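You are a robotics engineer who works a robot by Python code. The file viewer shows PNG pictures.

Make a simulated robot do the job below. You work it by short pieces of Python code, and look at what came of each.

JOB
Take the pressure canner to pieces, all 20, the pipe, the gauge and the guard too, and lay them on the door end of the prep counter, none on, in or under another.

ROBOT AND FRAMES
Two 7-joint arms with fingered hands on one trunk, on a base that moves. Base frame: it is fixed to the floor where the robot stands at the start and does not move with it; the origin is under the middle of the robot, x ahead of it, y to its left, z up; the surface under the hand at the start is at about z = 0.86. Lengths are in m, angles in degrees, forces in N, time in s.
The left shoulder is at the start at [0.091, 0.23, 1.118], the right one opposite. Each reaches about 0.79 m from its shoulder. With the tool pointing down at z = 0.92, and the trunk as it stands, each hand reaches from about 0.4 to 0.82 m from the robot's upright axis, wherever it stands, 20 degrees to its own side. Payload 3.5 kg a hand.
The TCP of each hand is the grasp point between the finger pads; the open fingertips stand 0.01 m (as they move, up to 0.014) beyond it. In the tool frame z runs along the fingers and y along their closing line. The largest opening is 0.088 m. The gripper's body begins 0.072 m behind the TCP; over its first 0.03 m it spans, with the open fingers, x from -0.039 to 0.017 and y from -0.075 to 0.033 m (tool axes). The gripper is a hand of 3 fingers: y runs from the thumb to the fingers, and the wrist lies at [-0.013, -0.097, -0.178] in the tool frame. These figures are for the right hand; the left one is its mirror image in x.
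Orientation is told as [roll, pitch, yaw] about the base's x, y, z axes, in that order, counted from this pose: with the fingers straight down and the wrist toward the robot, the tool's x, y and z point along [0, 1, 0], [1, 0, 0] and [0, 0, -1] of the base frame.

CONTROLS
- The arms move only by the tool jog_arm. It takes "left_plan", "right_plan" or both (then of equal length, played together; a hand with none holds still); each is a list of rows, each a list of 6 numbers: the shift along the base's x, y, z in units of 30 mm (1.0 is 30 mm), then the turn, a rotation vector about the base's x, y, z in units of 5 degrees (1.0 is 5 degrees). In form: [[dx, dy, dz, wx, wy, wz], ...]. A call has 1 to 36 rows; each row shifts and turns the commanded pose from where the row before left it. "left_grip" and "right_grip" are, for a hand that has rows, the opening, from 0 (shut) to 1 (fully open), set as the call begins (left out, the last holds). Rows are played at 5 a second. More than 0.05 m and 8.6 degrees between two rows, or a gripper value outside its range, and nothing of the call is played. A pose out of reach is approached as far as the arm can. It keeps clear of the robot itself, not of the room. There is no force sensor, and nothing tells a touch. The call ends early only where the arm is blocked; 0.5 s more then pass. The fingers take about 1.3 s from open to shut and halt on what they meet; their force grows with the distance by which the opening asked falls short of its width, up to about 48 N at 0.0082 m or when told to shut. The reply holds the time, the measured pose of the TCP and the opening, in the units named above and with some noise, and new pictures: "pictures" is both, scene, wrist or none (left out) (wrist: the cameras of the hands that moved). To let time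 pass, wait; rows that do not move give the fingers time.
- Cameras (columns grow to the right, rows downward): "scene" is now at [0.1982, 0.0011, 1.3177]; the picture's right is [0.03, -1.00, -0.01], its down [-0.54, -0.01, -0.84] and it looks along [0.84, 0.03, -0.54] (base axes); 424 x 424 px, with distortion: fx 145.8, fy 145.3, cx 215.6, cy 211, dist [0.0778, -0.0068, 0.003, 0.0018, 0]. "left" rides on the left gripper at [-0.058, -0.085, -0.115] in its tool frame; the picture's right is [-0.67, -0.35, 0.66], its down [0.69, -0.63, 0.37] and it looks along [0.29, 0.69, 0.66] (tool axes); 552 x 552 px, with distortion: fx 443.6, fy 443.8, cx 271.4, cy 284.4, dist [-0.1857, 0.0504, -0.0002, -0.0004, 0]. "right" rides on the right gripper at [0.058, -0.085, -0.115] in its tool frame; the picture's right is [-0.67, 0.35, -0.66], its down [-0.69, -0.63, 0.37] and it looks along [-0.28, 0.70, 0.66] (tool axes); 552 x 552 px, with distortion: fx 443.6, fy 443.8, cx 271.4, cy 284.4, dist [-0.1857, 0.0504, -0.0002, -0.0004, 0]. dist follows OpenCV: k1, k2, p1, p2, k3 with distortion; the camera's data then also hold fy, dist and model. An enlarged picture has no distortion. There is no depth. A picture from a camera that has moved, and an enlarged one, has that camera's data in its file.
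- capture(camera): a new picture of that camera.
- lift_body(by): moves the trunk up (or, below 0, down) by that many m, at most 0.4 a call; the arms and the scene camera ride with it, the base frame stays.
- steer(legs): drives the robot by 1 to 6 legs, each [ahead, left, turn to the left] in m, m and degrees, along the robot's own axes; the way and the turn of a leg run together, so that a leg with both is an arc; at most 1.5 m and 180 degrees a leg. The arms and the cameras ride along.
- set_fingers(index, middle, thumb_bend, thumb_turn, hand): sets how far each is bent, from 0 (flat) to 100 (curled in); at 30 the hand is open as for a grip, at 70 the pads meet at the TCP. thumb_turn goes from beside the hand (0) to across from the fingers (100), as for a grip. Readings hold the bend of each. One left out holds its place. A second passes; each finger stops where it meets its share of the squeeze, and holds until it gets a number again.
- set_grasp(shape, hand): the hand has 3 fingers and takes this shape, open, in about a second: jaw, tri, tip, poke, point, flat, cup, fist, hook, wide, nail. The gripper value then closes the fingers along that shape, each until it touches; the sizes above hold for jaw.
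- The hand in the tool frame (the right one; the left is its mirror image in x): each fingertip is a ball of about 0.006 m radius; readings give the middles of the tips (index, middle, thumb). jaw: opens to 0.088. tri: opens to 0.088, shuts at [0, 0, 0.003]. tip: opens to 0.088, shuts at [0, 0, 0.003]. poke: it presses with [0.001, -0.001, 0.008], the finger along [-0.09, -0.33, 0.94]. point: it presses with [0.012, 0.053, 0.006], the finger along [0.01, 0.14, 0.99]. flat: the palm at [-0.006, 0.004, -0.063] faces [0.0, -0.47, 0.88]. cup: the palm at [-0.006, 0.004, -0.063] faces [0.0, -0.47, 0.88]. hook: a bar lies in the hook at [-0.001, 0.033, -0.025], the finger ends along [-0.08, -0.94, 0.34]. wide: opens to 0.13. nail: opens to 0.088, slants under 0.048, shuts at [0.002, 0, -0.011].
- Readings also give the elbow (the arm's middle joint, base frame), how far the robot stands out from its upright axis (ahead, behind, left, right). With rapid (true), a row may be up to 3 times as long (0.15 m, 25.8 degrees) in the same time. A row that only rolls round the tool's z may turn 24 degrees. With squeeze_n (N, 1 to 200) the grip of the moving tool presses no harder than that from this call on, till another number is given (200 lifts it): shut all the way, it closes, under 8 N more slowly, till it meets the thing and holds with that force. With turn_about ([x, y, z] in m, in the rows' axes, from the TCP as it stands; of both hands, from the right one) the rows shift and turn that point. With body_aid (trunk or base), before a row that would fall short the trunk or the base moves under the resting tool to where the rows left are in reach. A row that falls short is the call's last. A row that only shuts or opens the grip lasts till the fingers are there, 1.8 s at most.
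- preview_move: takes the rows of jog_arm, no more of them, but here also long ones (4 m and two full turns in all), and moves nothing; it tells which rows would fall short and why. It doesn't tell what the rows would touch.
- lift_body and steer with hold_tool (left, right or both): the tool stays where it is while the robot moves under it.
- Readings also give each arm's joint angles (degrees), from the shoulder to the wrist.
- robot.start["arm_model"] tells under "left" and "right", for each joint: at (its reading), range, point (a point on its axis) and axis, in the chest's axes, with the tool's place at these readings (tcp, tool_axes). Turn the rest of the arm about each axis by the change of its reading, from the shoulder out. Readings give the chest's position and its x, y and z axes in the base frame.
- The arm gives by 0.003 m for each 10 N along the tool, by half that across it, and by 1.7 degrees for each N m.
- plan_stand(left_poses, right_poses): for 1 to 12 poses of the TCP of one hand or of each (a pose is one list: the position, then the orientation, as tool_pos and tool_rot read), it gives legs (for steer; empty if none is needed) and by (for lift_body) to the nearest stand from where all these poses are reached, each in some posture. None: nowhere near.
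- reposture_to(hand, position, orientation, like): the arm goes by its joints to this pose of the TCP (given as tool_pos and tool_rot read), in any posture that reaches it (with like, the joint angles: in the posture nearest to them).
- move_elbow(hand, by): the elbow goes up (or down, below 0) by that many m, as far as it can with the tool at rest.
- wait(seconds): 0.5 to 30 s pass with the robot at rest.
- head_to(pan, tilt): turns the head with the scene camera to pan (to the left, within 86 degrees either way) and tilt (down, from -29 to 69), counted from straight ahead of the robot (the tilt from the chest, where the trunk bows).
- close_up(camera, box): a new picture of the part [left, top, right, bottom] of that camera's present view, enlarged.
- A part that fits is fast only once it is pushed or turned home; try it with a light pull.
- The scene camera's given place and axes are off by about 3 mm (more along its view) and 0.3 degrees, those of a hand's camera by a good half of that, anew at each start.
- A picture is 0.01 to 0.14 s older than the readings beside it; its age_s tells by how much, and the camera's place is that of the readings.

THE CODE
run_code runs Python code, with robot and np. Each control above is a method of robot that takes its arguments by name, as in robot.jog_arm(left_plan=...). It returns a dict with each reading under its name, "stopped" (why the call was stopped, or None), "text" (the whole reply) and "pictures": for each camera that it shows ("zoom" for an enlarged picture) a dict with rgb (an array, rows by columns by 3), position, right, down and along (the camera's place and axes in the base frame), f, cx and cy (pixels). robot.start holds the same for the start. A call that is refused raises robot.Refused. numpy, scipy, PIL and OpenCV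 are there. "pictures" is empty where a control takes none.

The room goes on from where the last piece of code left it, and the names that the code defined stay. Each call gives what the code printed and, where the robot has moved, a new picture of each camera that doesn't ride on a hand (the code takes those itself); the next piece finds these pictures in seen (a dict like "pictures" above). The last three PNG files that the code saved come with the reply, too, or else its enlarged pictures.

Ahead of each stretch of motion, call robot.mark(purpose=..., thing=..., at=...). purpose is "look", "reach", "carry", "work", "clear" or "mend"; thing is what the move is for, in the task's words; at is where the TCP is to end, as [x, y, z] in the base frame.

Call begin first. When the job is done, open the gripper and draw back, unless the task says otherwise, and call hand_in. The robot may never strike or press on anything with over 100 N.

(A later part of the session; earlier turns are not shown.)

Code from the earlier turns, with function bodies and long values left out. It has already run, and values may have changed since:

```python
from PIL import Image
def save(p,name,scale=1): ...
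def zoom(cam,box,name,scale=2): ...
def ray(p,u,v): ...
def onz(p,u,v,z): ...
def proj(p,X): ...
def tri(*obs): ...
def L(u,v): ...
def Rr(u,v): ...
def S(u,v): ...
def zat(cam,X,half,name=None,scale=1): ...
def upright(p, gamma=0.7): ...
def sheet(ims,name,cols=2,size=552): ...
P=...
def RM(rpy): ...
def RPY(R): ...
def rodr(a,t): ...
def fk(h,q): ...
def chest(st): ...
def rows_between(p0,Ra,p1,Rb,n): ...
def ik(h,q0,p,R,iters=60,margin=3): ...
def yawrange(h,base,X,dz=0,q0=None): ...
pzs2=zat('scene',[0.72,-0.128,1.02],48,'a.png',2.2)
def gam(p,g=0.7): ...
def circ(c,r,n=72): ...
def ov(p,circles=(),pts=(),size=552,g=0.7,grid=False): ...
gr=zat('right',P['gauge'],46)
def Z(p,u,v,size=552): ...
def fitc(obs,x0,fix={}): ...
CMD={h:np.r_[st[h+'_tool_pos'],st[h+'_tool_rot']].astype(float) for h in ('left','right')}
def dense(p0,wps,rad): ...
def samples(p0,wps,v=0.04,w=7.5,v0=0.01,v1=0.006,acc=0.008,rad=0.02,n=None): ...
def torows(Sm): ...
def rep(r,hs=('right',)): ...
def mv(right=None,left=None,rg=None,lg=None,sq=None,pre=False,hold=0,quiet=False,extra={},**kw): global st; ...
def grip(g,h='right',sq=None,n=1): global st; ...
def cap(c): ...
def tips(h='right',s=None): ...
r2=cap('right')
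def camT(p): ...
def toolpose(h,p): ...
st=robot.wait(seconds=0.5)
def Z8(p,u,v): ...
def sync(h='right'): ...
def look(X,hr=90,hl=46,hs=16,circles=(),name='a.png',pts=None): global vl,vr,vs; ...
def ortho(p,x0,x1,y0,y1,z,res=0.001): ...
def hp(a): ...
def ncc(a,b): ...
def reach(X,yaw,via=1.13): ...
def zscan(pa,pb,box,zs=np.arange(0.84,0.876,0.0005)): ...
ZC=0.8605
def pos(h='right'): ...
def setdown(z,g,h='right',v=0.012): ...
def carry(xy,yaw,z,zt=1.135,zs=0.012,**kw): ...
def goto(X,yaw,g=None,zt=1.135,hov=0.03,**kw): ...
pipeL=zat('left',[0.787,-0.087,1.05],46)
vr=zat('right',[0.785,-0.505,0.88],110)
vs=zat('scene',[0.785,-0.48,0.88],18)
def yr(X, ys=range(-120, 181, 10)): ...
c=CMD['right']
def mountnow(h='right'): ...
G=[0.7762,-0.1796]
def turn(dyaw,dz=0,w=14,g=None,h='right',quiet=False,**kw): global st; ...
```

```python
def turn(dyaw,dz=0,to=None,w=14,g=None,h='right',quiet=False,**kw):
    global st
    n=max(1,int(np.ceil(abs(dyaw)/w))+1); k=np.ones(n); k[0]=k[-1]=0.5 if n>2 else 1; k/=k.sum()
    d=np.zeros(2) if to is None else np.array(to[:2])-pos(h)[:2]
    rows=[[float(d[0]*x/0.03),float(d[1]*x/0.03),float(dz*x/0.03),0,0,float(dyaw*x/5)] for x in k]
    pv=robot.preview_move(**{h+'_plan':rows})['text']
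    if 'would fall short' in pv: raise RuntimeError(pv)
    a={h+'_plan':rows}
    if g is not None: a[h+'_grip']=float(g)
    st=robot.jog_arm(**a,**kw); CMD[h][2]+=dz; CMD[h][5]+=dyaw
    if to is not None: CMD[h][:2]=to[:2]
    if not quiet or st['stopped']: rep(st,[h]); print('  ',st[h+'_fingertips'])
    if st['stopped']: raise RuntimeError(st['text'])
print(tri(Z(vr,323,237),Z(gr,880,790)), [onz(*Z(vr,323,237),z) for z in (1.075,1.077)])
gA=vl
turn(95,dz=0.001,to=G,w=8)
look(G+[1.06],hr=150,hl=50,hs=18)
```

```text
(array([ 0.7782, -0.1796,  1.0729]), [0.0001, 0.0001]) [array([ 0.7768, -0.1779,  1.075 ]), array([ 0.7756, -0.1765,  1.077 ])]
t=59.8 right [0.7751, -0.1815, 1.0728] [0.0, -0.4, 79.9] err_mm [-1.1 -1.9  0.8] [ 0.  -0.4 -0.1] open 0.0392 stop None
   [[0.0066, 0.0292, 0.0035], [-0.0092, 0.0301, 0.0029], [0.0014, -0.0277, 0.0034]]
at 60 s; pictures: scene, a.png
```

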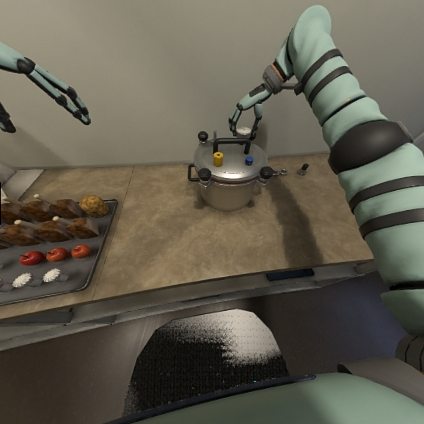

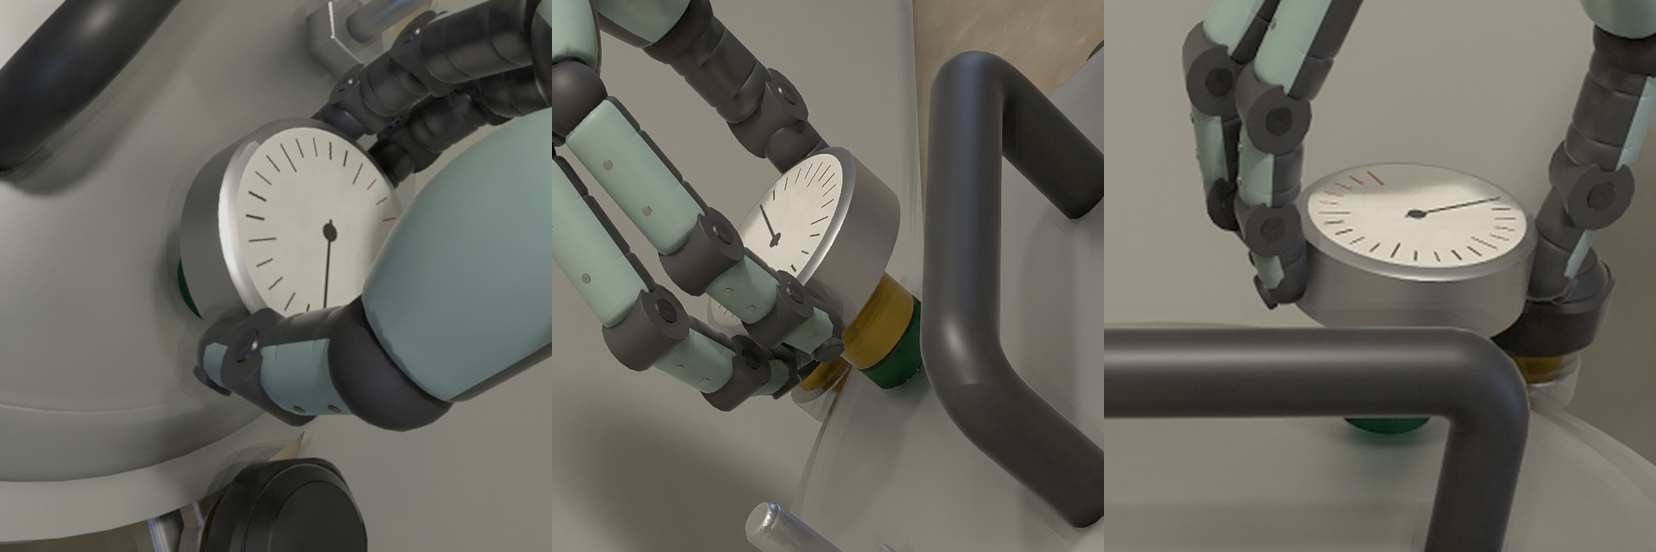

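```python
def onaxis(p,u,v,xy):
    o,d=ray(p,u,v); t=((np.array(xy[:2])-o[:2])@d[:2])/(d[:2]@d[:2]); return (o+d*t).round(4)
print('hub z before',onaxis(*Z(gA,775,239),G),'now',onaxis(*Z(vl,775,239),G),'pipe top',onaxis(*Z(gA,764,518),[0.7875,-0.087]),onaxis(*Z(vl,762,521),[0.7875,-0.087]))
gB=zat('left',G+[1.05],46)
turn(0,dz=0.0025)
gC=zat('left',G+[1.05],46)
sheet([ov(gB),ov(gC)],'a.png')
```

```text
hub z before [ 0.7764 -0.1795  1.0796] now [ 0.777  -0.1793  1.0792] pipe top [ 0.7858 -0.0879  1.0778] [ 0.7867 -0.0874  1.0778]
t=60.5 right [0.7765, -0.1825, 1.0726] [0.1, -0.1, 80.0] err_mm [ 0.3 -2.9 -1.9] [ 0.1 -0.1  0. ] open 0.0392 stop None
   [[0.0066, 0.0292, 0.0035], [-0.0092, 0.0301, 0.0029], [0.0014, -0.0277, 0.0034]]
at 61 s; pictures: scene, a.png
```

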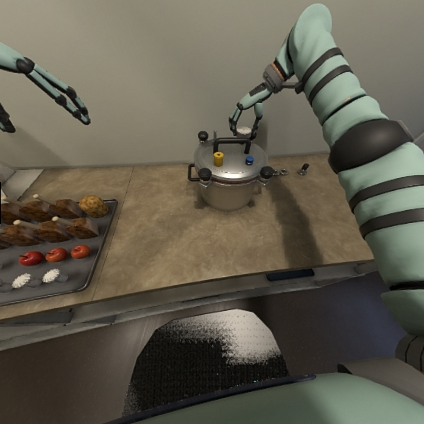

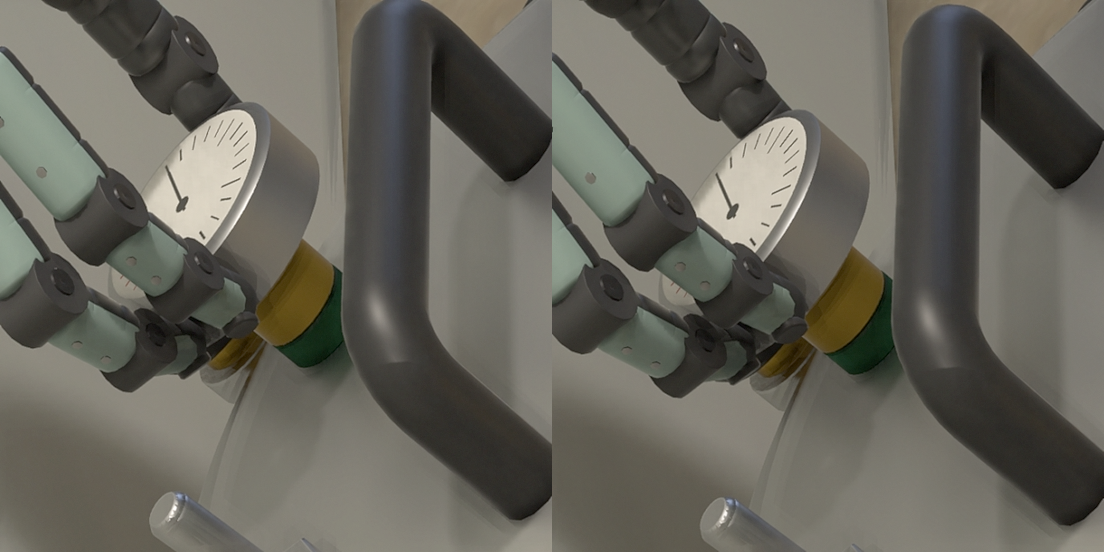

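```python
def prof(n):
    k=np.ones(n); k[0]=k[-1]=0.5 if n>2 else 1; return k/k.sum()
def spin(yaw,to,z,g=None,sq=None,lead=0,w=16,h='right',tail=0,quiet=False):
    # turn about the vertical to 'yaw', ending with the TCP at (to,z); 'lead' still rows give the fingers time
    global st
    dyaw=yaw-CMD[h][5]; k=prof(max(2,int(np.ceil(abs(dyaw)/w))+1))
    d=np.r_[to[:2],z]-CMD[h][:3]
    rows=[[0.]*6]*lead+[[float(d[0]*x/0.03),float(d[1]*x/0.03),float(d[2]*x/0.03),0,0,float(dyaw*x/5)] for x in k]+[[0.]*6]*tail
    pv=robot.preview_move(**{h+'_plan':rows})['text']
    if 'would fall short' in pv: raise RuntimeError(pv)
    a={h+'_plan':rows}
    if g is not None: a[h+'_grip']=float(g)
    if sq is not None: a['squeeze_n']=sq
    st=robot.jog_arm(**a); CMD[h][:3]+=d; CMD[h][5]=yaw
    if not quiet or st['stopped']: rep(st,[h]); print('   tips y',[t[1] for t in st[h+'_fingertips']],'x',[t[0] for t in st[h+'_fingertips']])
    if st['stopped']: raise RuntimeError(st['text'])
spin(-78,G,1.0715,g=0.78,lead=2)
gD=zat('left',G+[1.05],46); vs=zat('scene',G+[1.06],18); g2=zat('right',G+[1.0735],100)
sheet([ov(gD),ov(vs),ov(g2)],'a.png',3)
```

```text
t=65.1 right [0.777, -0.1862, 1.0715] [0.0, -0.1, -78.0] err_mm [ 0.8 -6.6  0. ] [ 0.  -0.1  0. ] open 0.0686 stop None
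   tips y [0.04, 0.0398, -0.0414] x [0.0051, -0.0089, 0.0003]
at 65 s; pictures: scene, a.png
```

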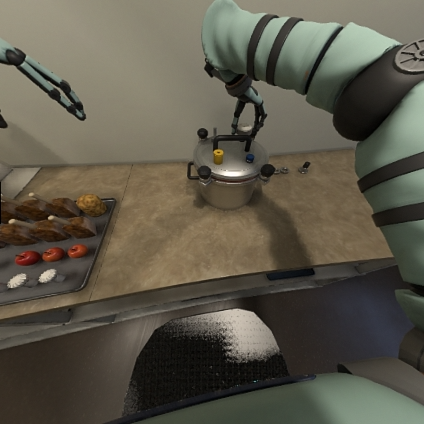

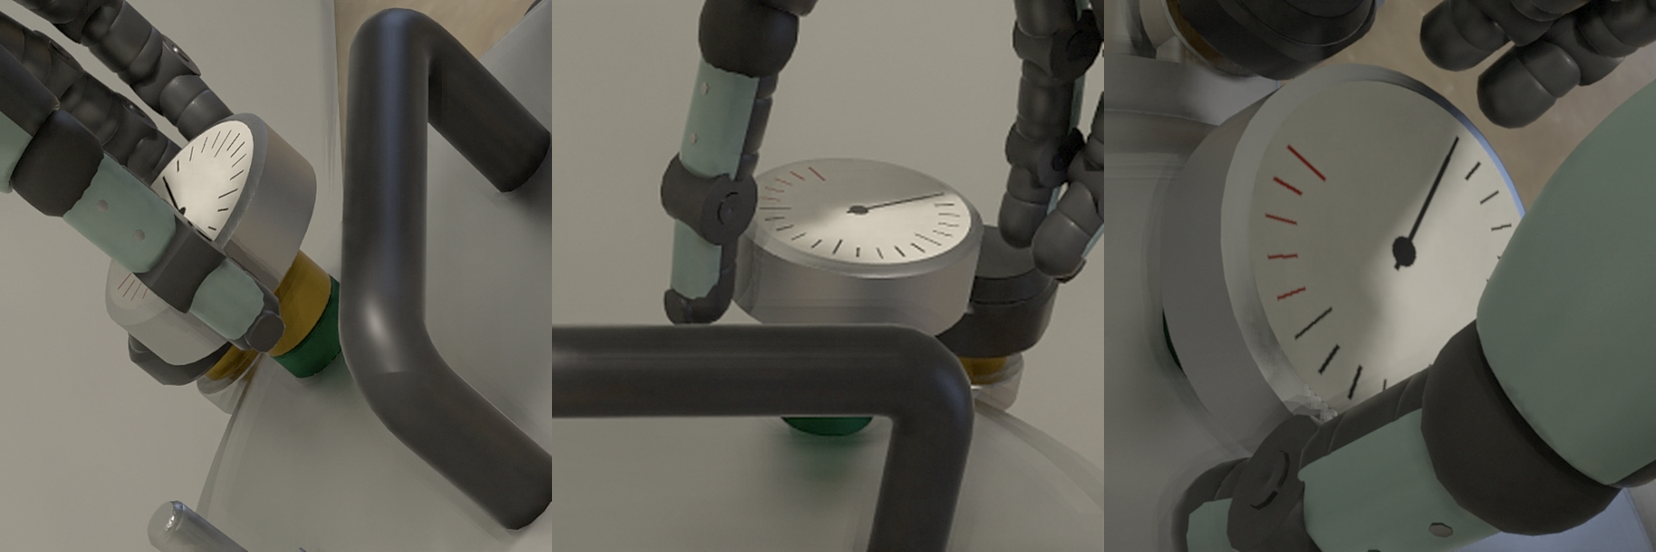

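```python
print(st['text'])
st2=robot.wait(seconds=1.0)
for k in ('right_tool_pos','left_tool_pos','robot x, y, heading','chest position','chest axes','right_joint angles'): print(k,st2[k])
st=st2
print([onz(*Z(g2,1404,252),z) for z in (1.075,1.077)])
```

```text
time_s: 65.1
left_tool_pos: [0.6453, 0.2328, 1.1665]
left_tool_rot: [-0.2, -0.3, -72.1]
left_opening: 0.0875
left_shape: jaw
left_bend: [30.0, 30.0, 30.0, 97.0]
left_fingertips: [[-0.0051, 0.0488, 0.0016], [0.0092, 0.0506, 0.0027], [-0.0003, -0.0501, 0.0009]]
left_joint angles: [94.0, 77.0, -39.0, 90.7, 154.2, -109.7, 14.0]
left_elbow: [0.4406, 0.4778, 1.1779]
right_tool_pos: [0.777, -0.1862, 1.0715]
right_tool_rot: [0.0, -0.1, -78.0]
right_opening: 0.0686
right_shape: jaw
right_bend: [39.0, 39.0, 38.0, 98.0]
right_fingertips: [[0.0051, 0.04, 0.0031], [-0.0089, 0.0398, 0.0035], [0.0003, -0.0414, 0.0022]]
right_joint angles: [121.3, 34.9, -94.4, 51.2, 132.6, -135.3, 158.5]
right_elbow: [0.4928, -0.2421, 1.2259]
right joints allow a turn about the tool's z of: [10.0, -160.0]
trunk travel left (down, up): [-0.179, 0.275]
robot x, y, heading: [0.1372, 0.0318, -3.6]
stands out: [0.701, 0.265, 0.537, 0.323]
chest position: [0.1705, 0.028, 1.0984]
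chest axes: [[0.9768, -0.0623, -0.205], [0.0635, 0.998, -0.0009], [0.2047, -0.0121, 0.9788]]
head pan, tilt: [-8.1, 42.0]
right_tool_pos [0.7771, -0.1863, 1.0715]
left_tool_pos [0.6454, 0.2329, 1.1664]
robot x, y, heading [0.1372, 0.0318, -3.6]
chest position [0.1706, 0.0281, 1.0984]
chest axes [[0.9768, -0.0624, -0.2051], [0.0635, 0.998, -0.001], [0.2047, -0.0121, 0.9787]]
right_joint angles [121.3, 34.9, -94.4, 51.1, 132.7, -135.3, 158.5]
[array([ 0.7761, -0.1822,  1.075 ]), array([ 0.7768, -0.1805,  1.077 ])]
at 66 s; pictures: scene
```

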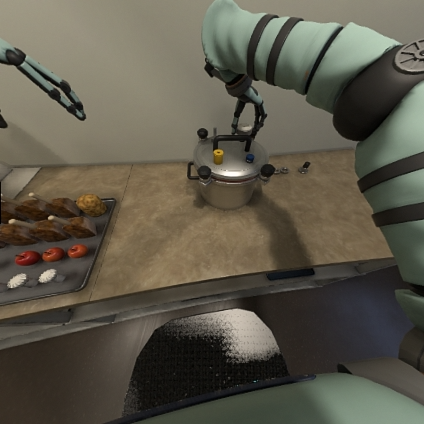

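```python
print('hub',onaxis(*Z(gB,181,205),G),onaxis(*Z(gC,732,212),G),onaxis(*Z(gD,181,214),G))
print('pipe',[onaxis(*Z(p,*a),[0.7875,-0.087]) for p,a in ((pipeL,(731,760)),(gB,(168,512)),(gC,(719,517)),(gD,(166,521)))])
pz=zat('scene',[0.72,-0.128,1.02],48)
def blob(p,X,kind,r=30):
    u,v=proj(p,X); im=p['rgb'].astype(float); yy,xx=np.mgrid[:im.shape[0],:im.shape[1]]
    m=((xx-u)**2+(yy-v)**2<r*r)
    R_,G_,B_=im[...,0],im[...,1],im[...,2]
    m&= (B_>R_*1.5+5) if kind=='blue' else ((R_>B_*2.5+10)&(G_>B_*2))
    return xx[m].mean(),yy[m].mean()
for p in (pzs2,pz):
    print([onz(p,*blob(p,P[k],k,45),P[k][2]) for k in ('blue','yellow')])
```

```text
hub [ 0.7774 -0.1791  1.0792] [ 0.7778 -0.1789  1.0787] [ 0.778  -0.1788  1.0781]
pipe [array([ 0.7874, -0.0871,  1.0761]), array([ 0.7867, -0.0875,  1.0777]), array([ 0.787 , -0.0873,  1.0772]), array([ 0.7876, -0.087 ,  1.077 ])]
[array([ 0.6596, -0.1678,  1.045 ]), array([ 0.6703, -0.0764,  1.05  ])]
[array([ 0.6612, -0.17  ,  1.045 ]), array([ 0.6722, -0.0787,  1.05  ])]
at 66 s; pictures: 365_zoom.png
```

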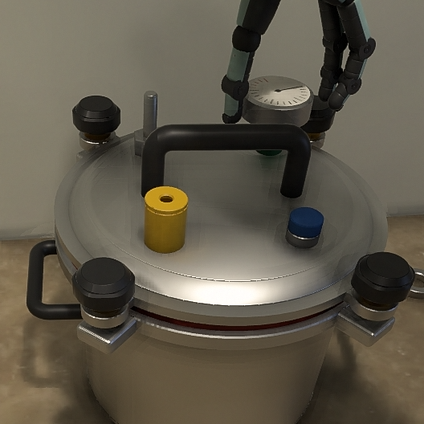

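```python
G=[0.7768,-0.1818]
def close_at(X,g,sq,n=3,h='right',quiet=False):
    sync(h); c=CMD[h].copy(); c[:3]=X
    mv(**{h:[c]},**{h[0]+'g':g},sq=sq,n=n,quiet=quiet)
close_at([0.7773,-0.1815,1.0712],0.4,25)
print(st['right_fingertips'])
spin(80,G,1.0745,w=12)
gE=zat('left',G+[1.05],46); vs=zat('scene',G+[1.06],18); g2=zat('right',G+[1.0735],100)
sheet([ov(gE),ov(vs),ov(g2)],'a.png',3); print(st['chest position'])
```

```text
t=67.2 right [0.7765, -0.1799, 1.07] [0.0, -0.1, -78.0] err_mm [-0.8  1.6 -1.2] [ 0.  -0.1  0. ] open 0.0451 stop None
[[0.0042, 0.0275, 0.0029], [-0.0094, 0.0279, 0.003], [0.0009, -0.03, 0.0027]]
t=70.6 right [0.7781, -0.1821, 1.0727] [-0.2, -0.3, 80.2] err_mm [ 1.3 -0.3 -1.8] [-0.2 -0.3  0.2] open 0.0393 stop None
   tips y [0.0275, 0.0277, -0.0293] x [0.0042, -0.0102, 0.0]
[0.1724, 0.0291, 1.0979]
at 71 s; pictures: scene, a.png
```

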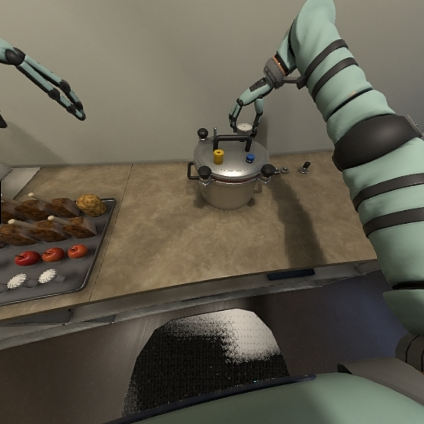

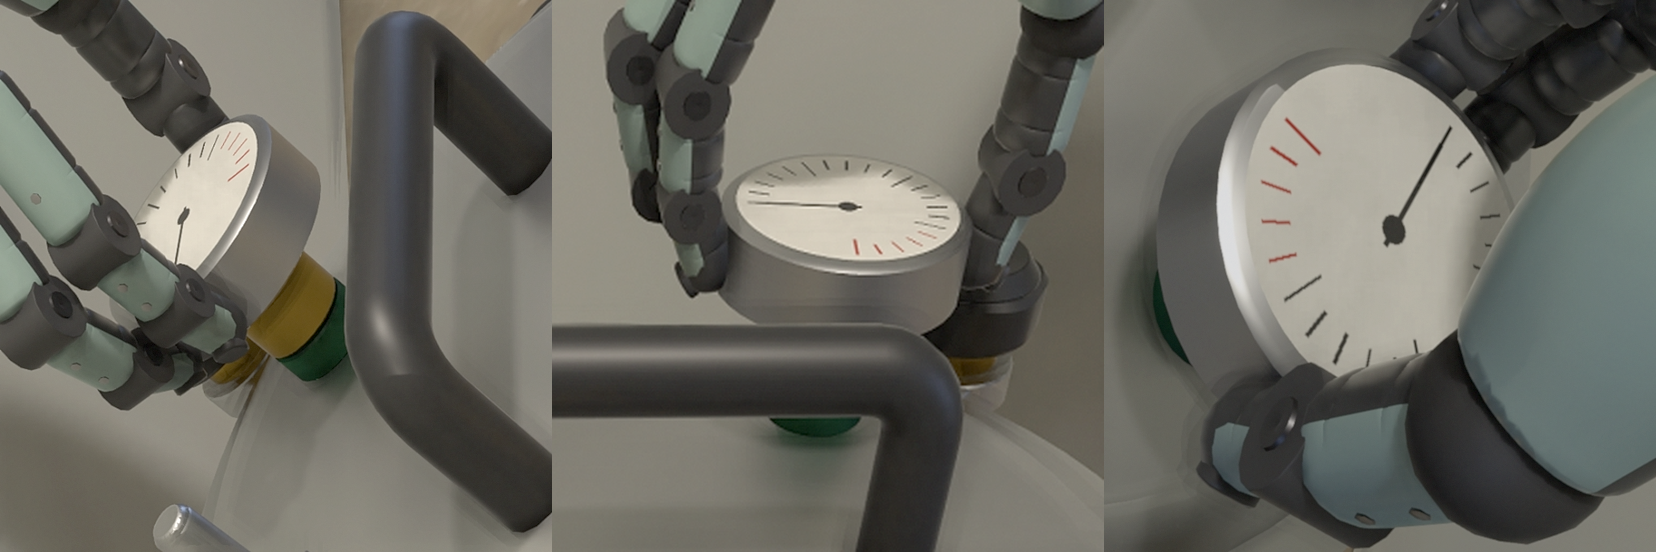

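```python
def stroke(C,z,y0,y1,gopen,gshut,sq,pull=0.0035,w=14,back=True):
    if back: spin(y0,C,z,g=gopen,lead=2,w=18,quiet=True)
    e=pos()-np.r_[C[:2],z]; print('back err',(e*1000).round(1))
    if np.abs(e).max()>0.002: close_at(list(C[:2])+[z],gshut,sq,quiet=True); lead=0
    else: lead=3
    spin(y1,C,z+pull,g=gshut,sq=sq,lead=lead,w=w)
def seeG():
    global gE,vs,g2
    gE=zat('left',G+[1.05],46); vs=zat('scene',G+[1.06],18); g2=zat('right',G+[1.0735],100)
    sheet([ov(gE),ov(vs),ov(g2)],'a.png',3)
stroke(G,1.072,-78,80,0.78,0.4,25); seeG()
```

```text
back err [-0.9  0.4 -0.4]
t=78.4 right [0.7778, -0.1818, 1.0729] [-0.4, -0.4, 80.1] err_mm [ 1.   0.  -2.6] [-0.4 -0.4  0.1] open 0.0389 stop None
   tips y [0.0277, 0.027, -0.0295] x [0.0057, -0.0092, 0.0003]
at 78 s; pictures: scene, a.png
```

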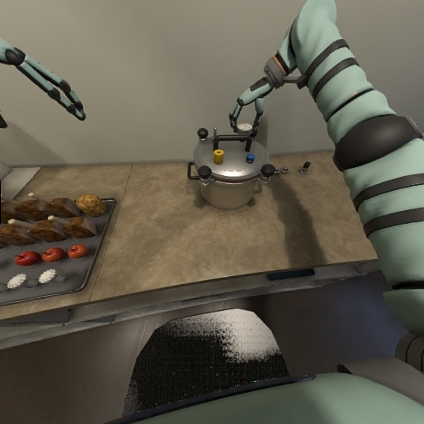

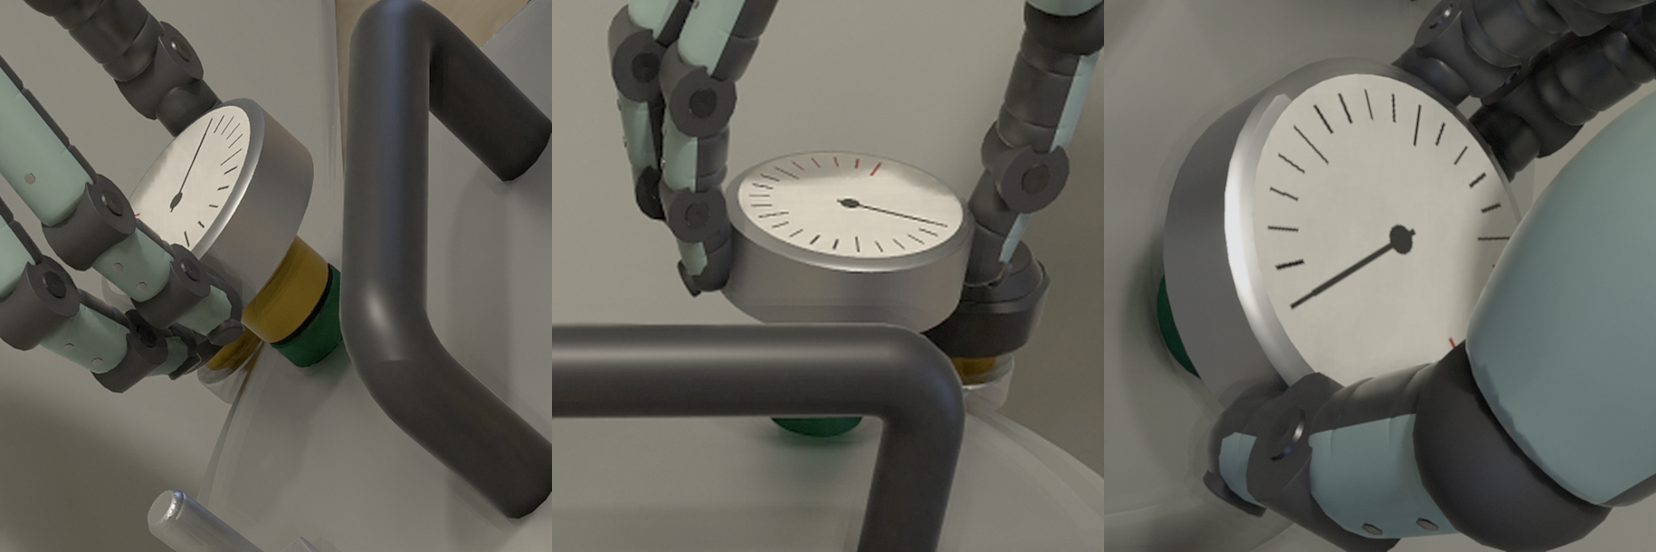

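```python
stroke(G,1.0727,-78,80,0.78,0.4,25); seeG()
```

```text
back err [ 0.9  0.5 -0.6]
t=86.6 right [0.7779, -0.1812, 1.073] [-0.1, -0.3, 80.4] err_mm [ 1.1  0.6 -3.2] [-0.1 -0.3  0.4] open 0.039 stop None
   tips y [0.028, 0.0274, -0.0284] x [0.0056, -0.009, 0.0002]
at 87 s; pictures: scene, a.png
```

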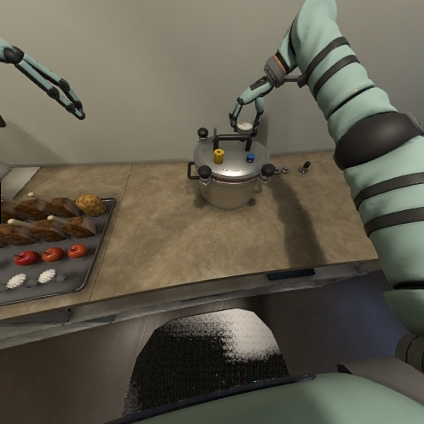

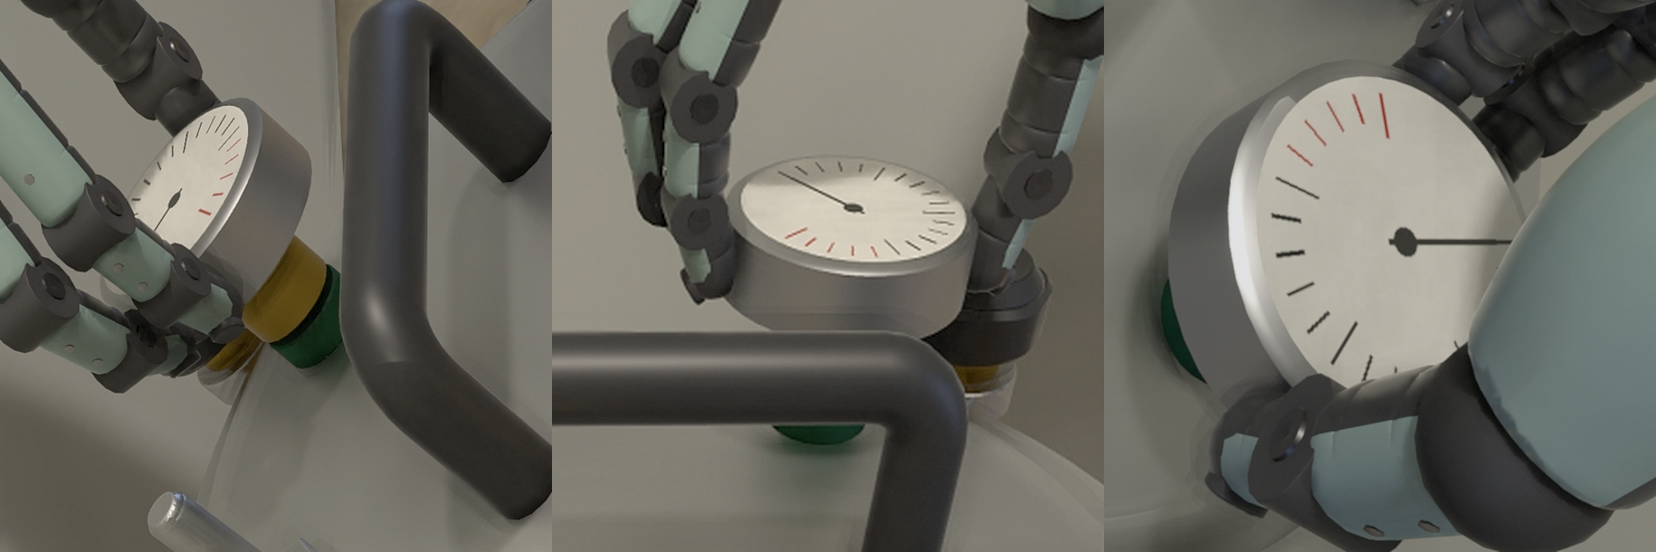

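```python
z=1.0727
for i in range(2):
    z+=0.0006
    stroke(G,z,-78,80,0.78,0.4,25)
    if pos()[2]-CMD['right'][2]>-0.0014: print('free?'); break
seeG()
```

```text
back err [ 0.7  0.  -1.2]
t=94.4 right [0.7774, -0.1809, 1.0752] [-0.2, -0.4, 79.8] err_mm [ 0.6  0.9 -1.6] [-0.2 -0.4 -0.2] open 0.039 stop None
   tips y [0.0278, 0.0271, -0.0286] x [0.0053, -0.009, -0.0001]
back err [0.3 0.4 0. ]
t=102.5 right [0.7776, -0.1813, 1.0753] [-0.4, -0.5, 80.3] err_mm [ 0.8  0.5 -2.1] [-0.4 -0.5  0.3] open 0.0389 stop None
   tips y [0.0281, 0.0268, -0.0293] x [0.0062, -0.0095, 0.0017]
at 103 s; pictures: scene, a.png
```

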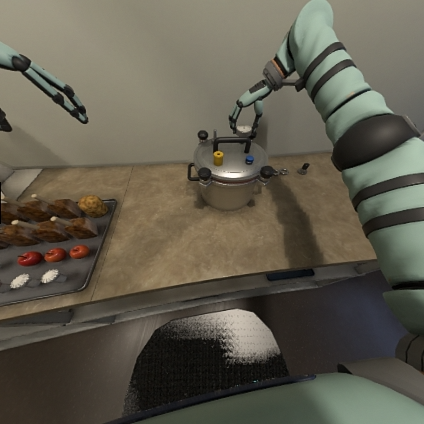

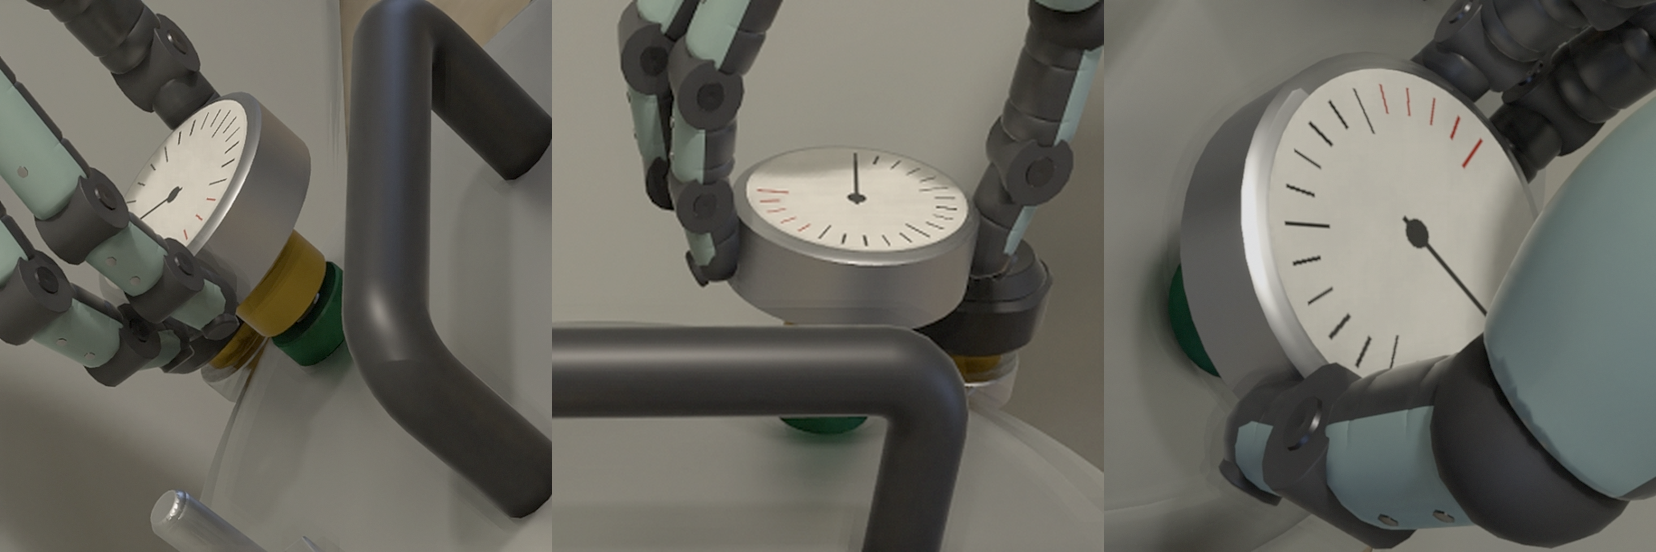

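```python
print('hub',onaxis(*Z(gE,174,194),G),'pipe',onaxis(*Z(gE,169,511),[0.7875,-0.089]))
print('at155: hub',onaxis(*Z(gC,732,212),G),'pipe',onaxis(*Z(gC,719,517),[0.7875,-0.089]))
q=zat('left',G+[1.04],46)
im=gam(q,0.5).crop((176,176,376,376)).resize((800,800),Image.LANCZOS); im.save('a.png')
```

```text
hub [ 0.7769 -0.1818  1.082 ] pipe [ 0.7867 -0.0895  1.0778]
at155: hub [ 0.7787 -0.1809  1.0779] pipe [ 0.7879 -0.0888  1.0765]
at 103 s; pictures: a.png
```

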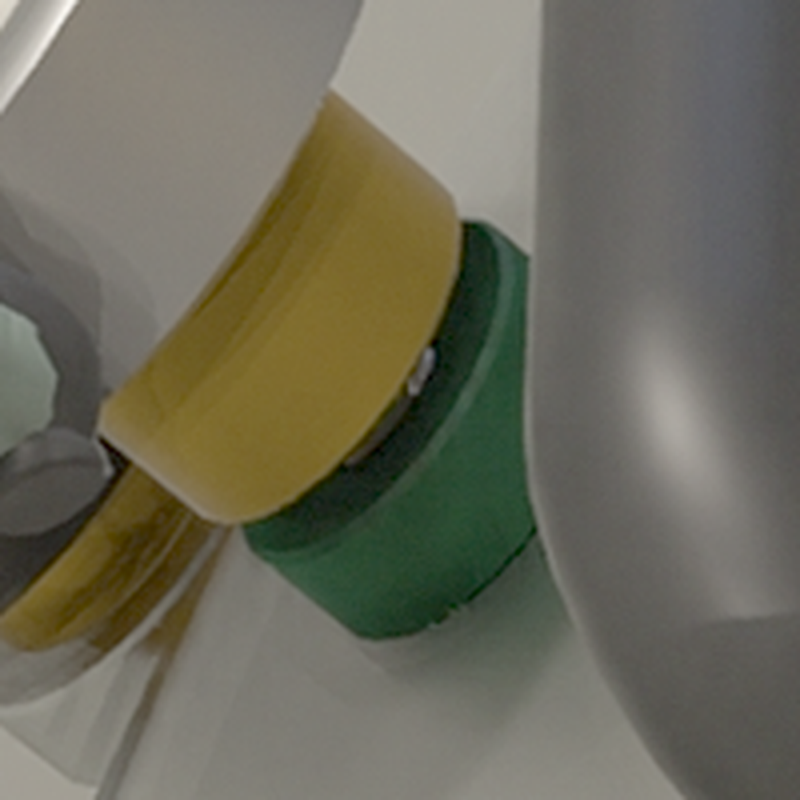

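```python
def stroke(C,z,y0,y1,gopen,gshut,sq,pull=0.0035,w=20,back=True,wb=22):
    if back: spin(y0,C,z,g=gopen,lead=1,w=wb,quiet=True)
    e=pos()-np.r_[C[:2],z]; print('back err',(e*1000).round(1),'t',st['time_s'])
    if np.abs(e).max()>0.0025: close_at(list(C[:2])+[z],gshut,sq,quiet=True); lead=0
    else: lead=2
    spin(y1,C,z+pull,g=gshut,sq=sq,lead=lead,w=w)
for i in range(1):
    z+=0.0006
    stroke(G,z,-90,84,0.78,0.4,25)
seeG()
```

```text
back err [ 1.8 -0.5  0.7] t 106.2
t=109.9 right [0.7767, -0.1799, 1.0767] [0.0, -0.2, 84.1] err_mm [-0.1  1.9 -1.3] [ 0.  -0.2  0.1] open 0.0388 stop None
   tips y [0.0282, 0.0275, -0.0287] x [0.0071, -0.0101, 0.003]
at 110 s; pictures: scene, a.png
```

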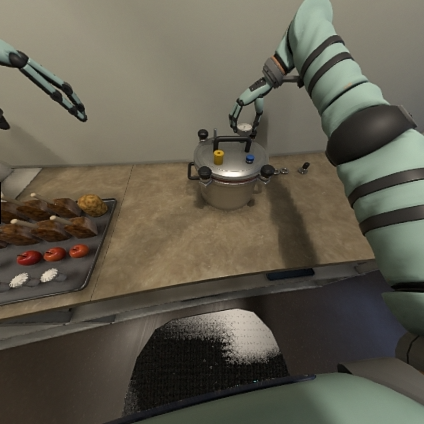

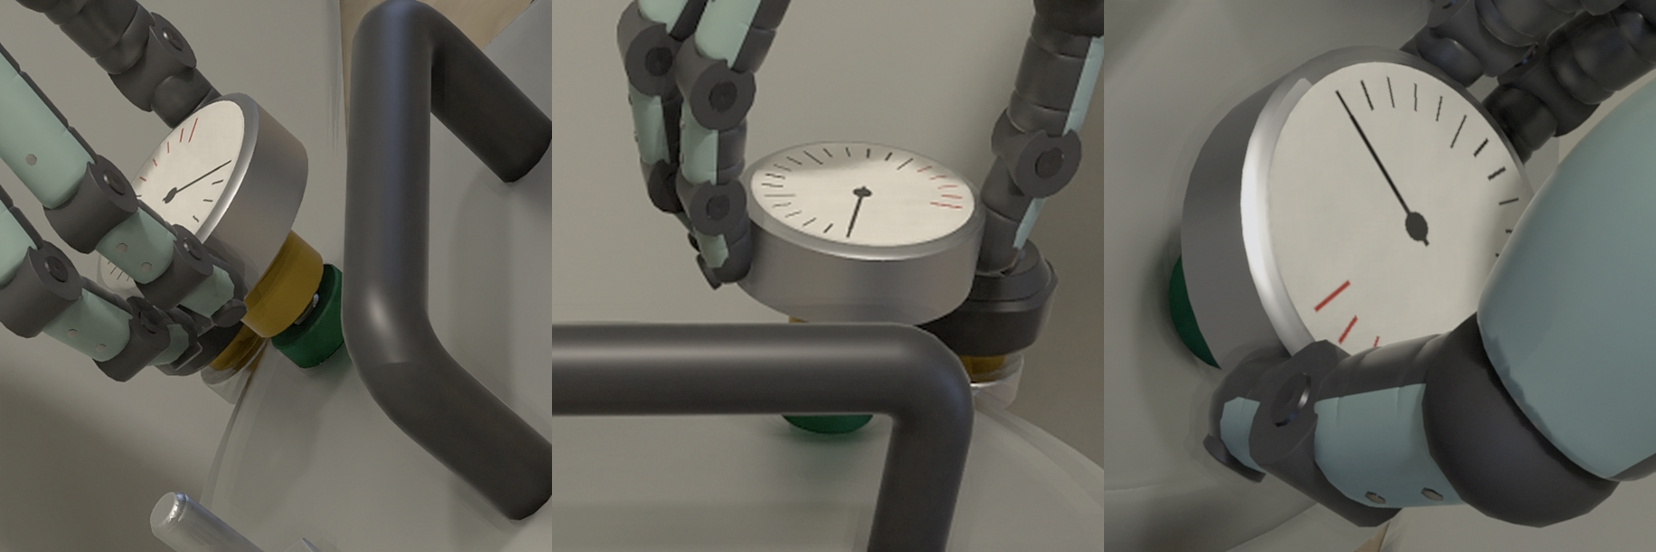

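```python
def gapG(p):
    im=p['rgb'].astype(float); R_,G_,B_=im[...,0],im[...,1],im[...,2]
    a=proj(p,G+[1.04]); up=proj(p,G+[1.041])-a; s=np.linalg.norm(up); up/=s
    yy,xx=np.mgrid[:im.shape[0],:im.shape[1]]; t=((xx-a[0])*up[0]+(yy-a[1])*up[1])/s; l=((xx-a[0])*-up[1]+(yy-a[1])*up[0])/s
    m=(abs(l)<3)&(abs(t)<20)
    br=m&(R_>B_*2+10)&(G_>B_*1.6); gr_=m&(G_>R_*1.5+3)
    return round(np.percentile(t[br],1)-np.percentile(t[gr_],1),2)
print([gapG(p) for p in (gA,gB,gC,gD,gE)])
g0=gapG(gE)
for i in range(2):
    z+=0.0006
    stroke(G,z,-90,84,0.78,0.4,25); seeG(); g1_=gapG(gE); print('gap',g1_)
    if g1_-g0>1.2: print('free?'); break
    g0=g1_
```

```text
[np.float64(8.15), np.float64(8.47), np.float64(8.42), np.float64(8.02), np.float64(11.76)]
back err [ 0.8 -0.7 -0.9] t 113.3
t=116.8 right [0.7777, -0.1808, 1.0769] [0.2, -0.4, 84.3] err_mm [ 0.9  1.  -1.7] [ 0.2 -0.4  0.3] open 0.0389 stop None
   tips y [0.0288, 0.0275, -0.0281] x [0.0057, -0.0076, -0.0004]
gap 12.26
back err [ 0.9  0.1 -0.8] t 120.2
t=123.7 right [0.778, -0.1834, 1.0793] [-0.1, -0.1, 84.3] err_mm [ 1.2 -1.6  0.1] [-0.1 -0.1  0.3] open 0.0384 stop None
   tips y [0.0266, 0.0275, -0.0288] x [0.0058, -0.0096, -0.0022]
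gap 18.26
free?
at 124 s; pictures: scene, a.png
```

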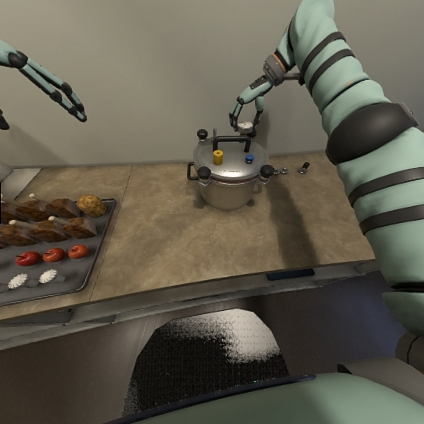

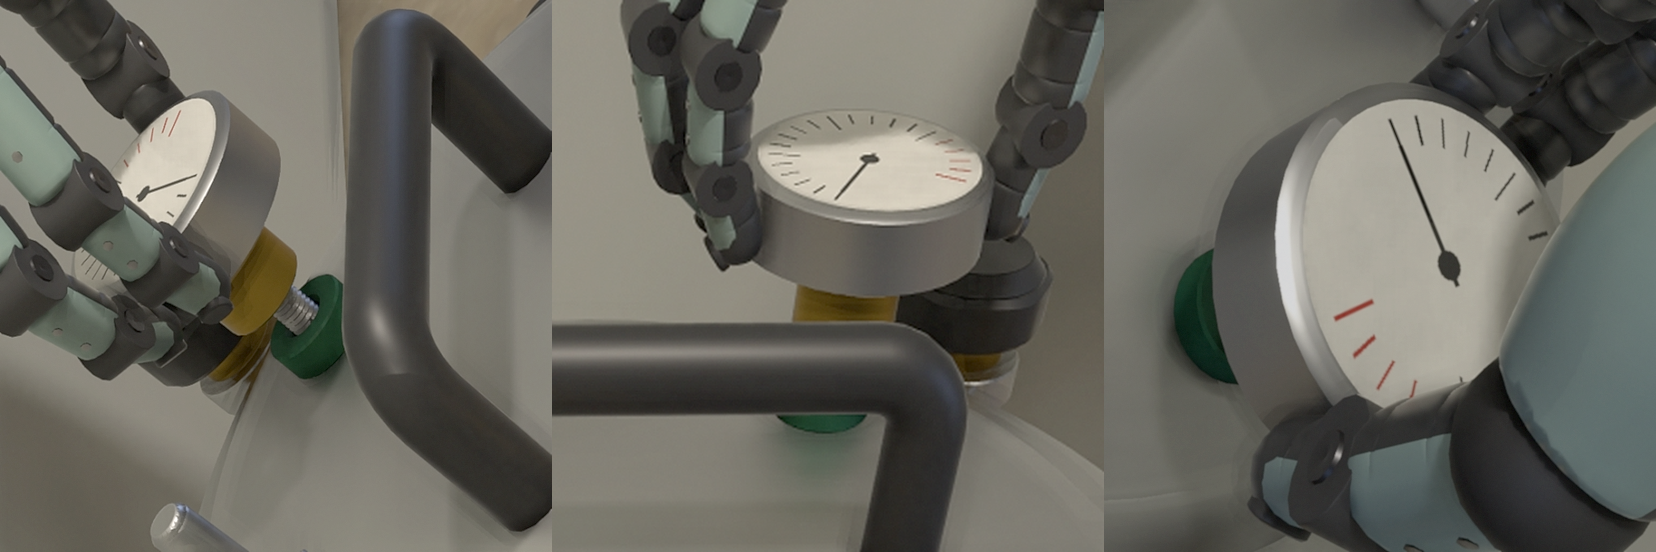

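```python
robot.mark(purpose='carry',thing='gauge',at=[0.72,-0.50,0.895])
c=CMD['right'].copy(); c[2]=1.105
mv([c],v=0.012,v0=0.005); print(st['right_fingertips'])
look(G+[1.075],hr=150,hl=60,hs=22)
```

```text
Traceback (most recent call last):
  File "code43", line 4, in <module>
    mv([c],v=0.012,v0=0.005); print(st['right_fingertips'])
    ~~^^^^^^^^^^^^^^^^^^^^^^
  File "code13", line 37, in mv
    if 'would fall short' in pv: raise RuntimeError(pv)
                                 ^^^^^^^^^^^^^^^^^^^^^^
RuntimeError: right hand would fall short: row 3 (row 3: the arm is stretched; short by 0.007 m and 0.0 degrees; the last pose is in reach with the trunk moved by -0.05 m; with body_aid the robot looks for a place from which the rows are in reach)
right fingertips at the last pose, as now bent (base frame): [[0.774, -0.154, 1.1], [0.79, -0.156, 1.1], [0.776, -0.211, 1.102]]
at 124 s; pictures: scene
```

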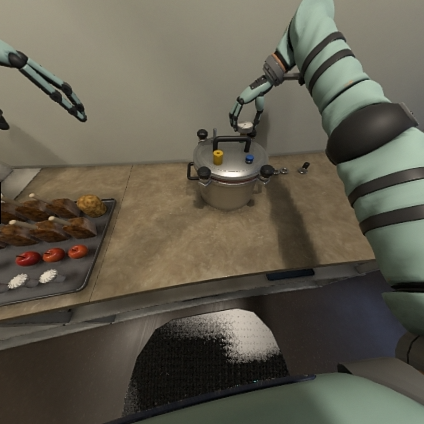

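```python
c=CMD['right'].copy()
mv([[c[0],c[1],1.089,0,0,84],[c[0],c[1],1.112,0,0,55]],v=0.015,v0=0.005,rad=0.004); print(st['right_fingertips'])
look(G+[1.08],hr=150,hl=65,hs=24)
```

```text
t=125.4 right [0.7775, -0.1825, 1.1116] [0.1, 0.0, 54.9] err_mm [ 0.7 -0.7 -0.4] [ 0.1  0.  -0.1] open 0.0384 stop None
[[0.0048, 0.027, 0.0029], [-0.0106, 0.0269, 0.0032], [0.0001, -0.0299, 0.0028]]
at 125 s; pictures: scene, a.png
```

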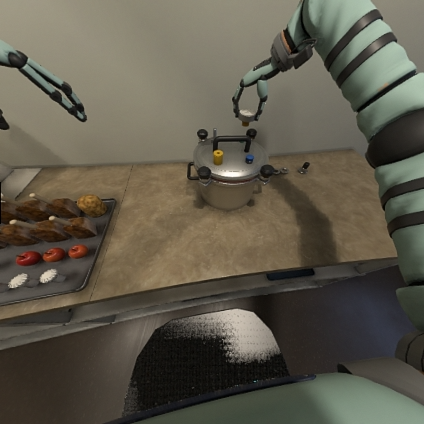

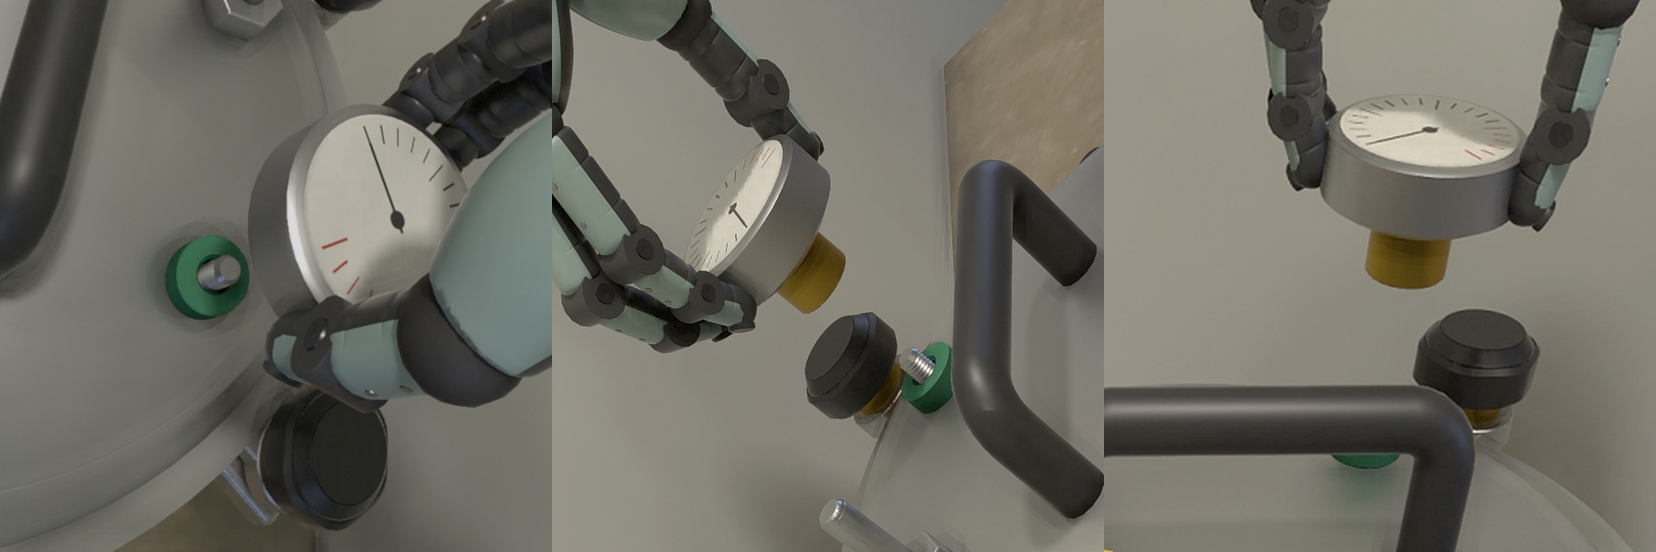

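```python
print('hub',tri(Z(vr,398,219),Z(vl,733,208)),tri(Z(vr,398,219),Z(vs,1430,129)),pos())
print('hub on axis L',onaxis(*Z(vl,733,208),pos()),'S',onaxis(*Z(vs,1430,129),pos()), 'bottom S',fitc([Z(vs,1405,289)],[0,0,1.08,0.011],{0:pos()[0],1:pos()[1]-0.003,3:0.011}))
sealR=zat('right',G+[1.04],46); sealL=zat('left',G+[1.04],46)
knR=zat('right',[0.808,-0.229,1.045],60); knL=zat('left',[0.808,-0.229,1.045],46); knS=zat('scene',[0.808,-0.229,1.045],16)
sheet([ov(p) for p in (sealR,sealL,knR,knL,knS)],'a.png',3)
carry([0.715,-0.505],5,ZC+0.028,zt=1.125); print(st['right_fingertips'])
vr=zat('right',[0.715,-0.505,0.89],150); vs=zat('scene',[0.715,-0.505,0.885],18); sheet([ov(vr),ov(vs)],'b.png')
```

```text
hub (array([ 0.778 , -0.1823,  1.1189]), [0.0011, 0.0011]) (array([ 0.7749, -0.1841,  1.118 ]), [0.0023, 0.0023]) [ 0.7775 -0.1825  1.1116]
hub on axis L [ 0.7787 -0.182   1.1197] S [ 0.7759 -0.1863  1.1158] bottom S (array([ 0.7775, -0.1855,  1.0812,  0.011 ]), 0.0)
t=129.1 right [0.713, -0.506, 0.8981] [0.1, -0.1, 5.1] err_mm [-2.  -1.  -2.4] [ 0.1 -0.1  0.1] open 0.0388 stop None
[[0.0048, 0.027, 0.0029], [-0.0096, 0.0263, 0.0044], [0.0001, -0.0299, 0.0028]]
at 129 s; pictures: scene, a.png, b.png
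```

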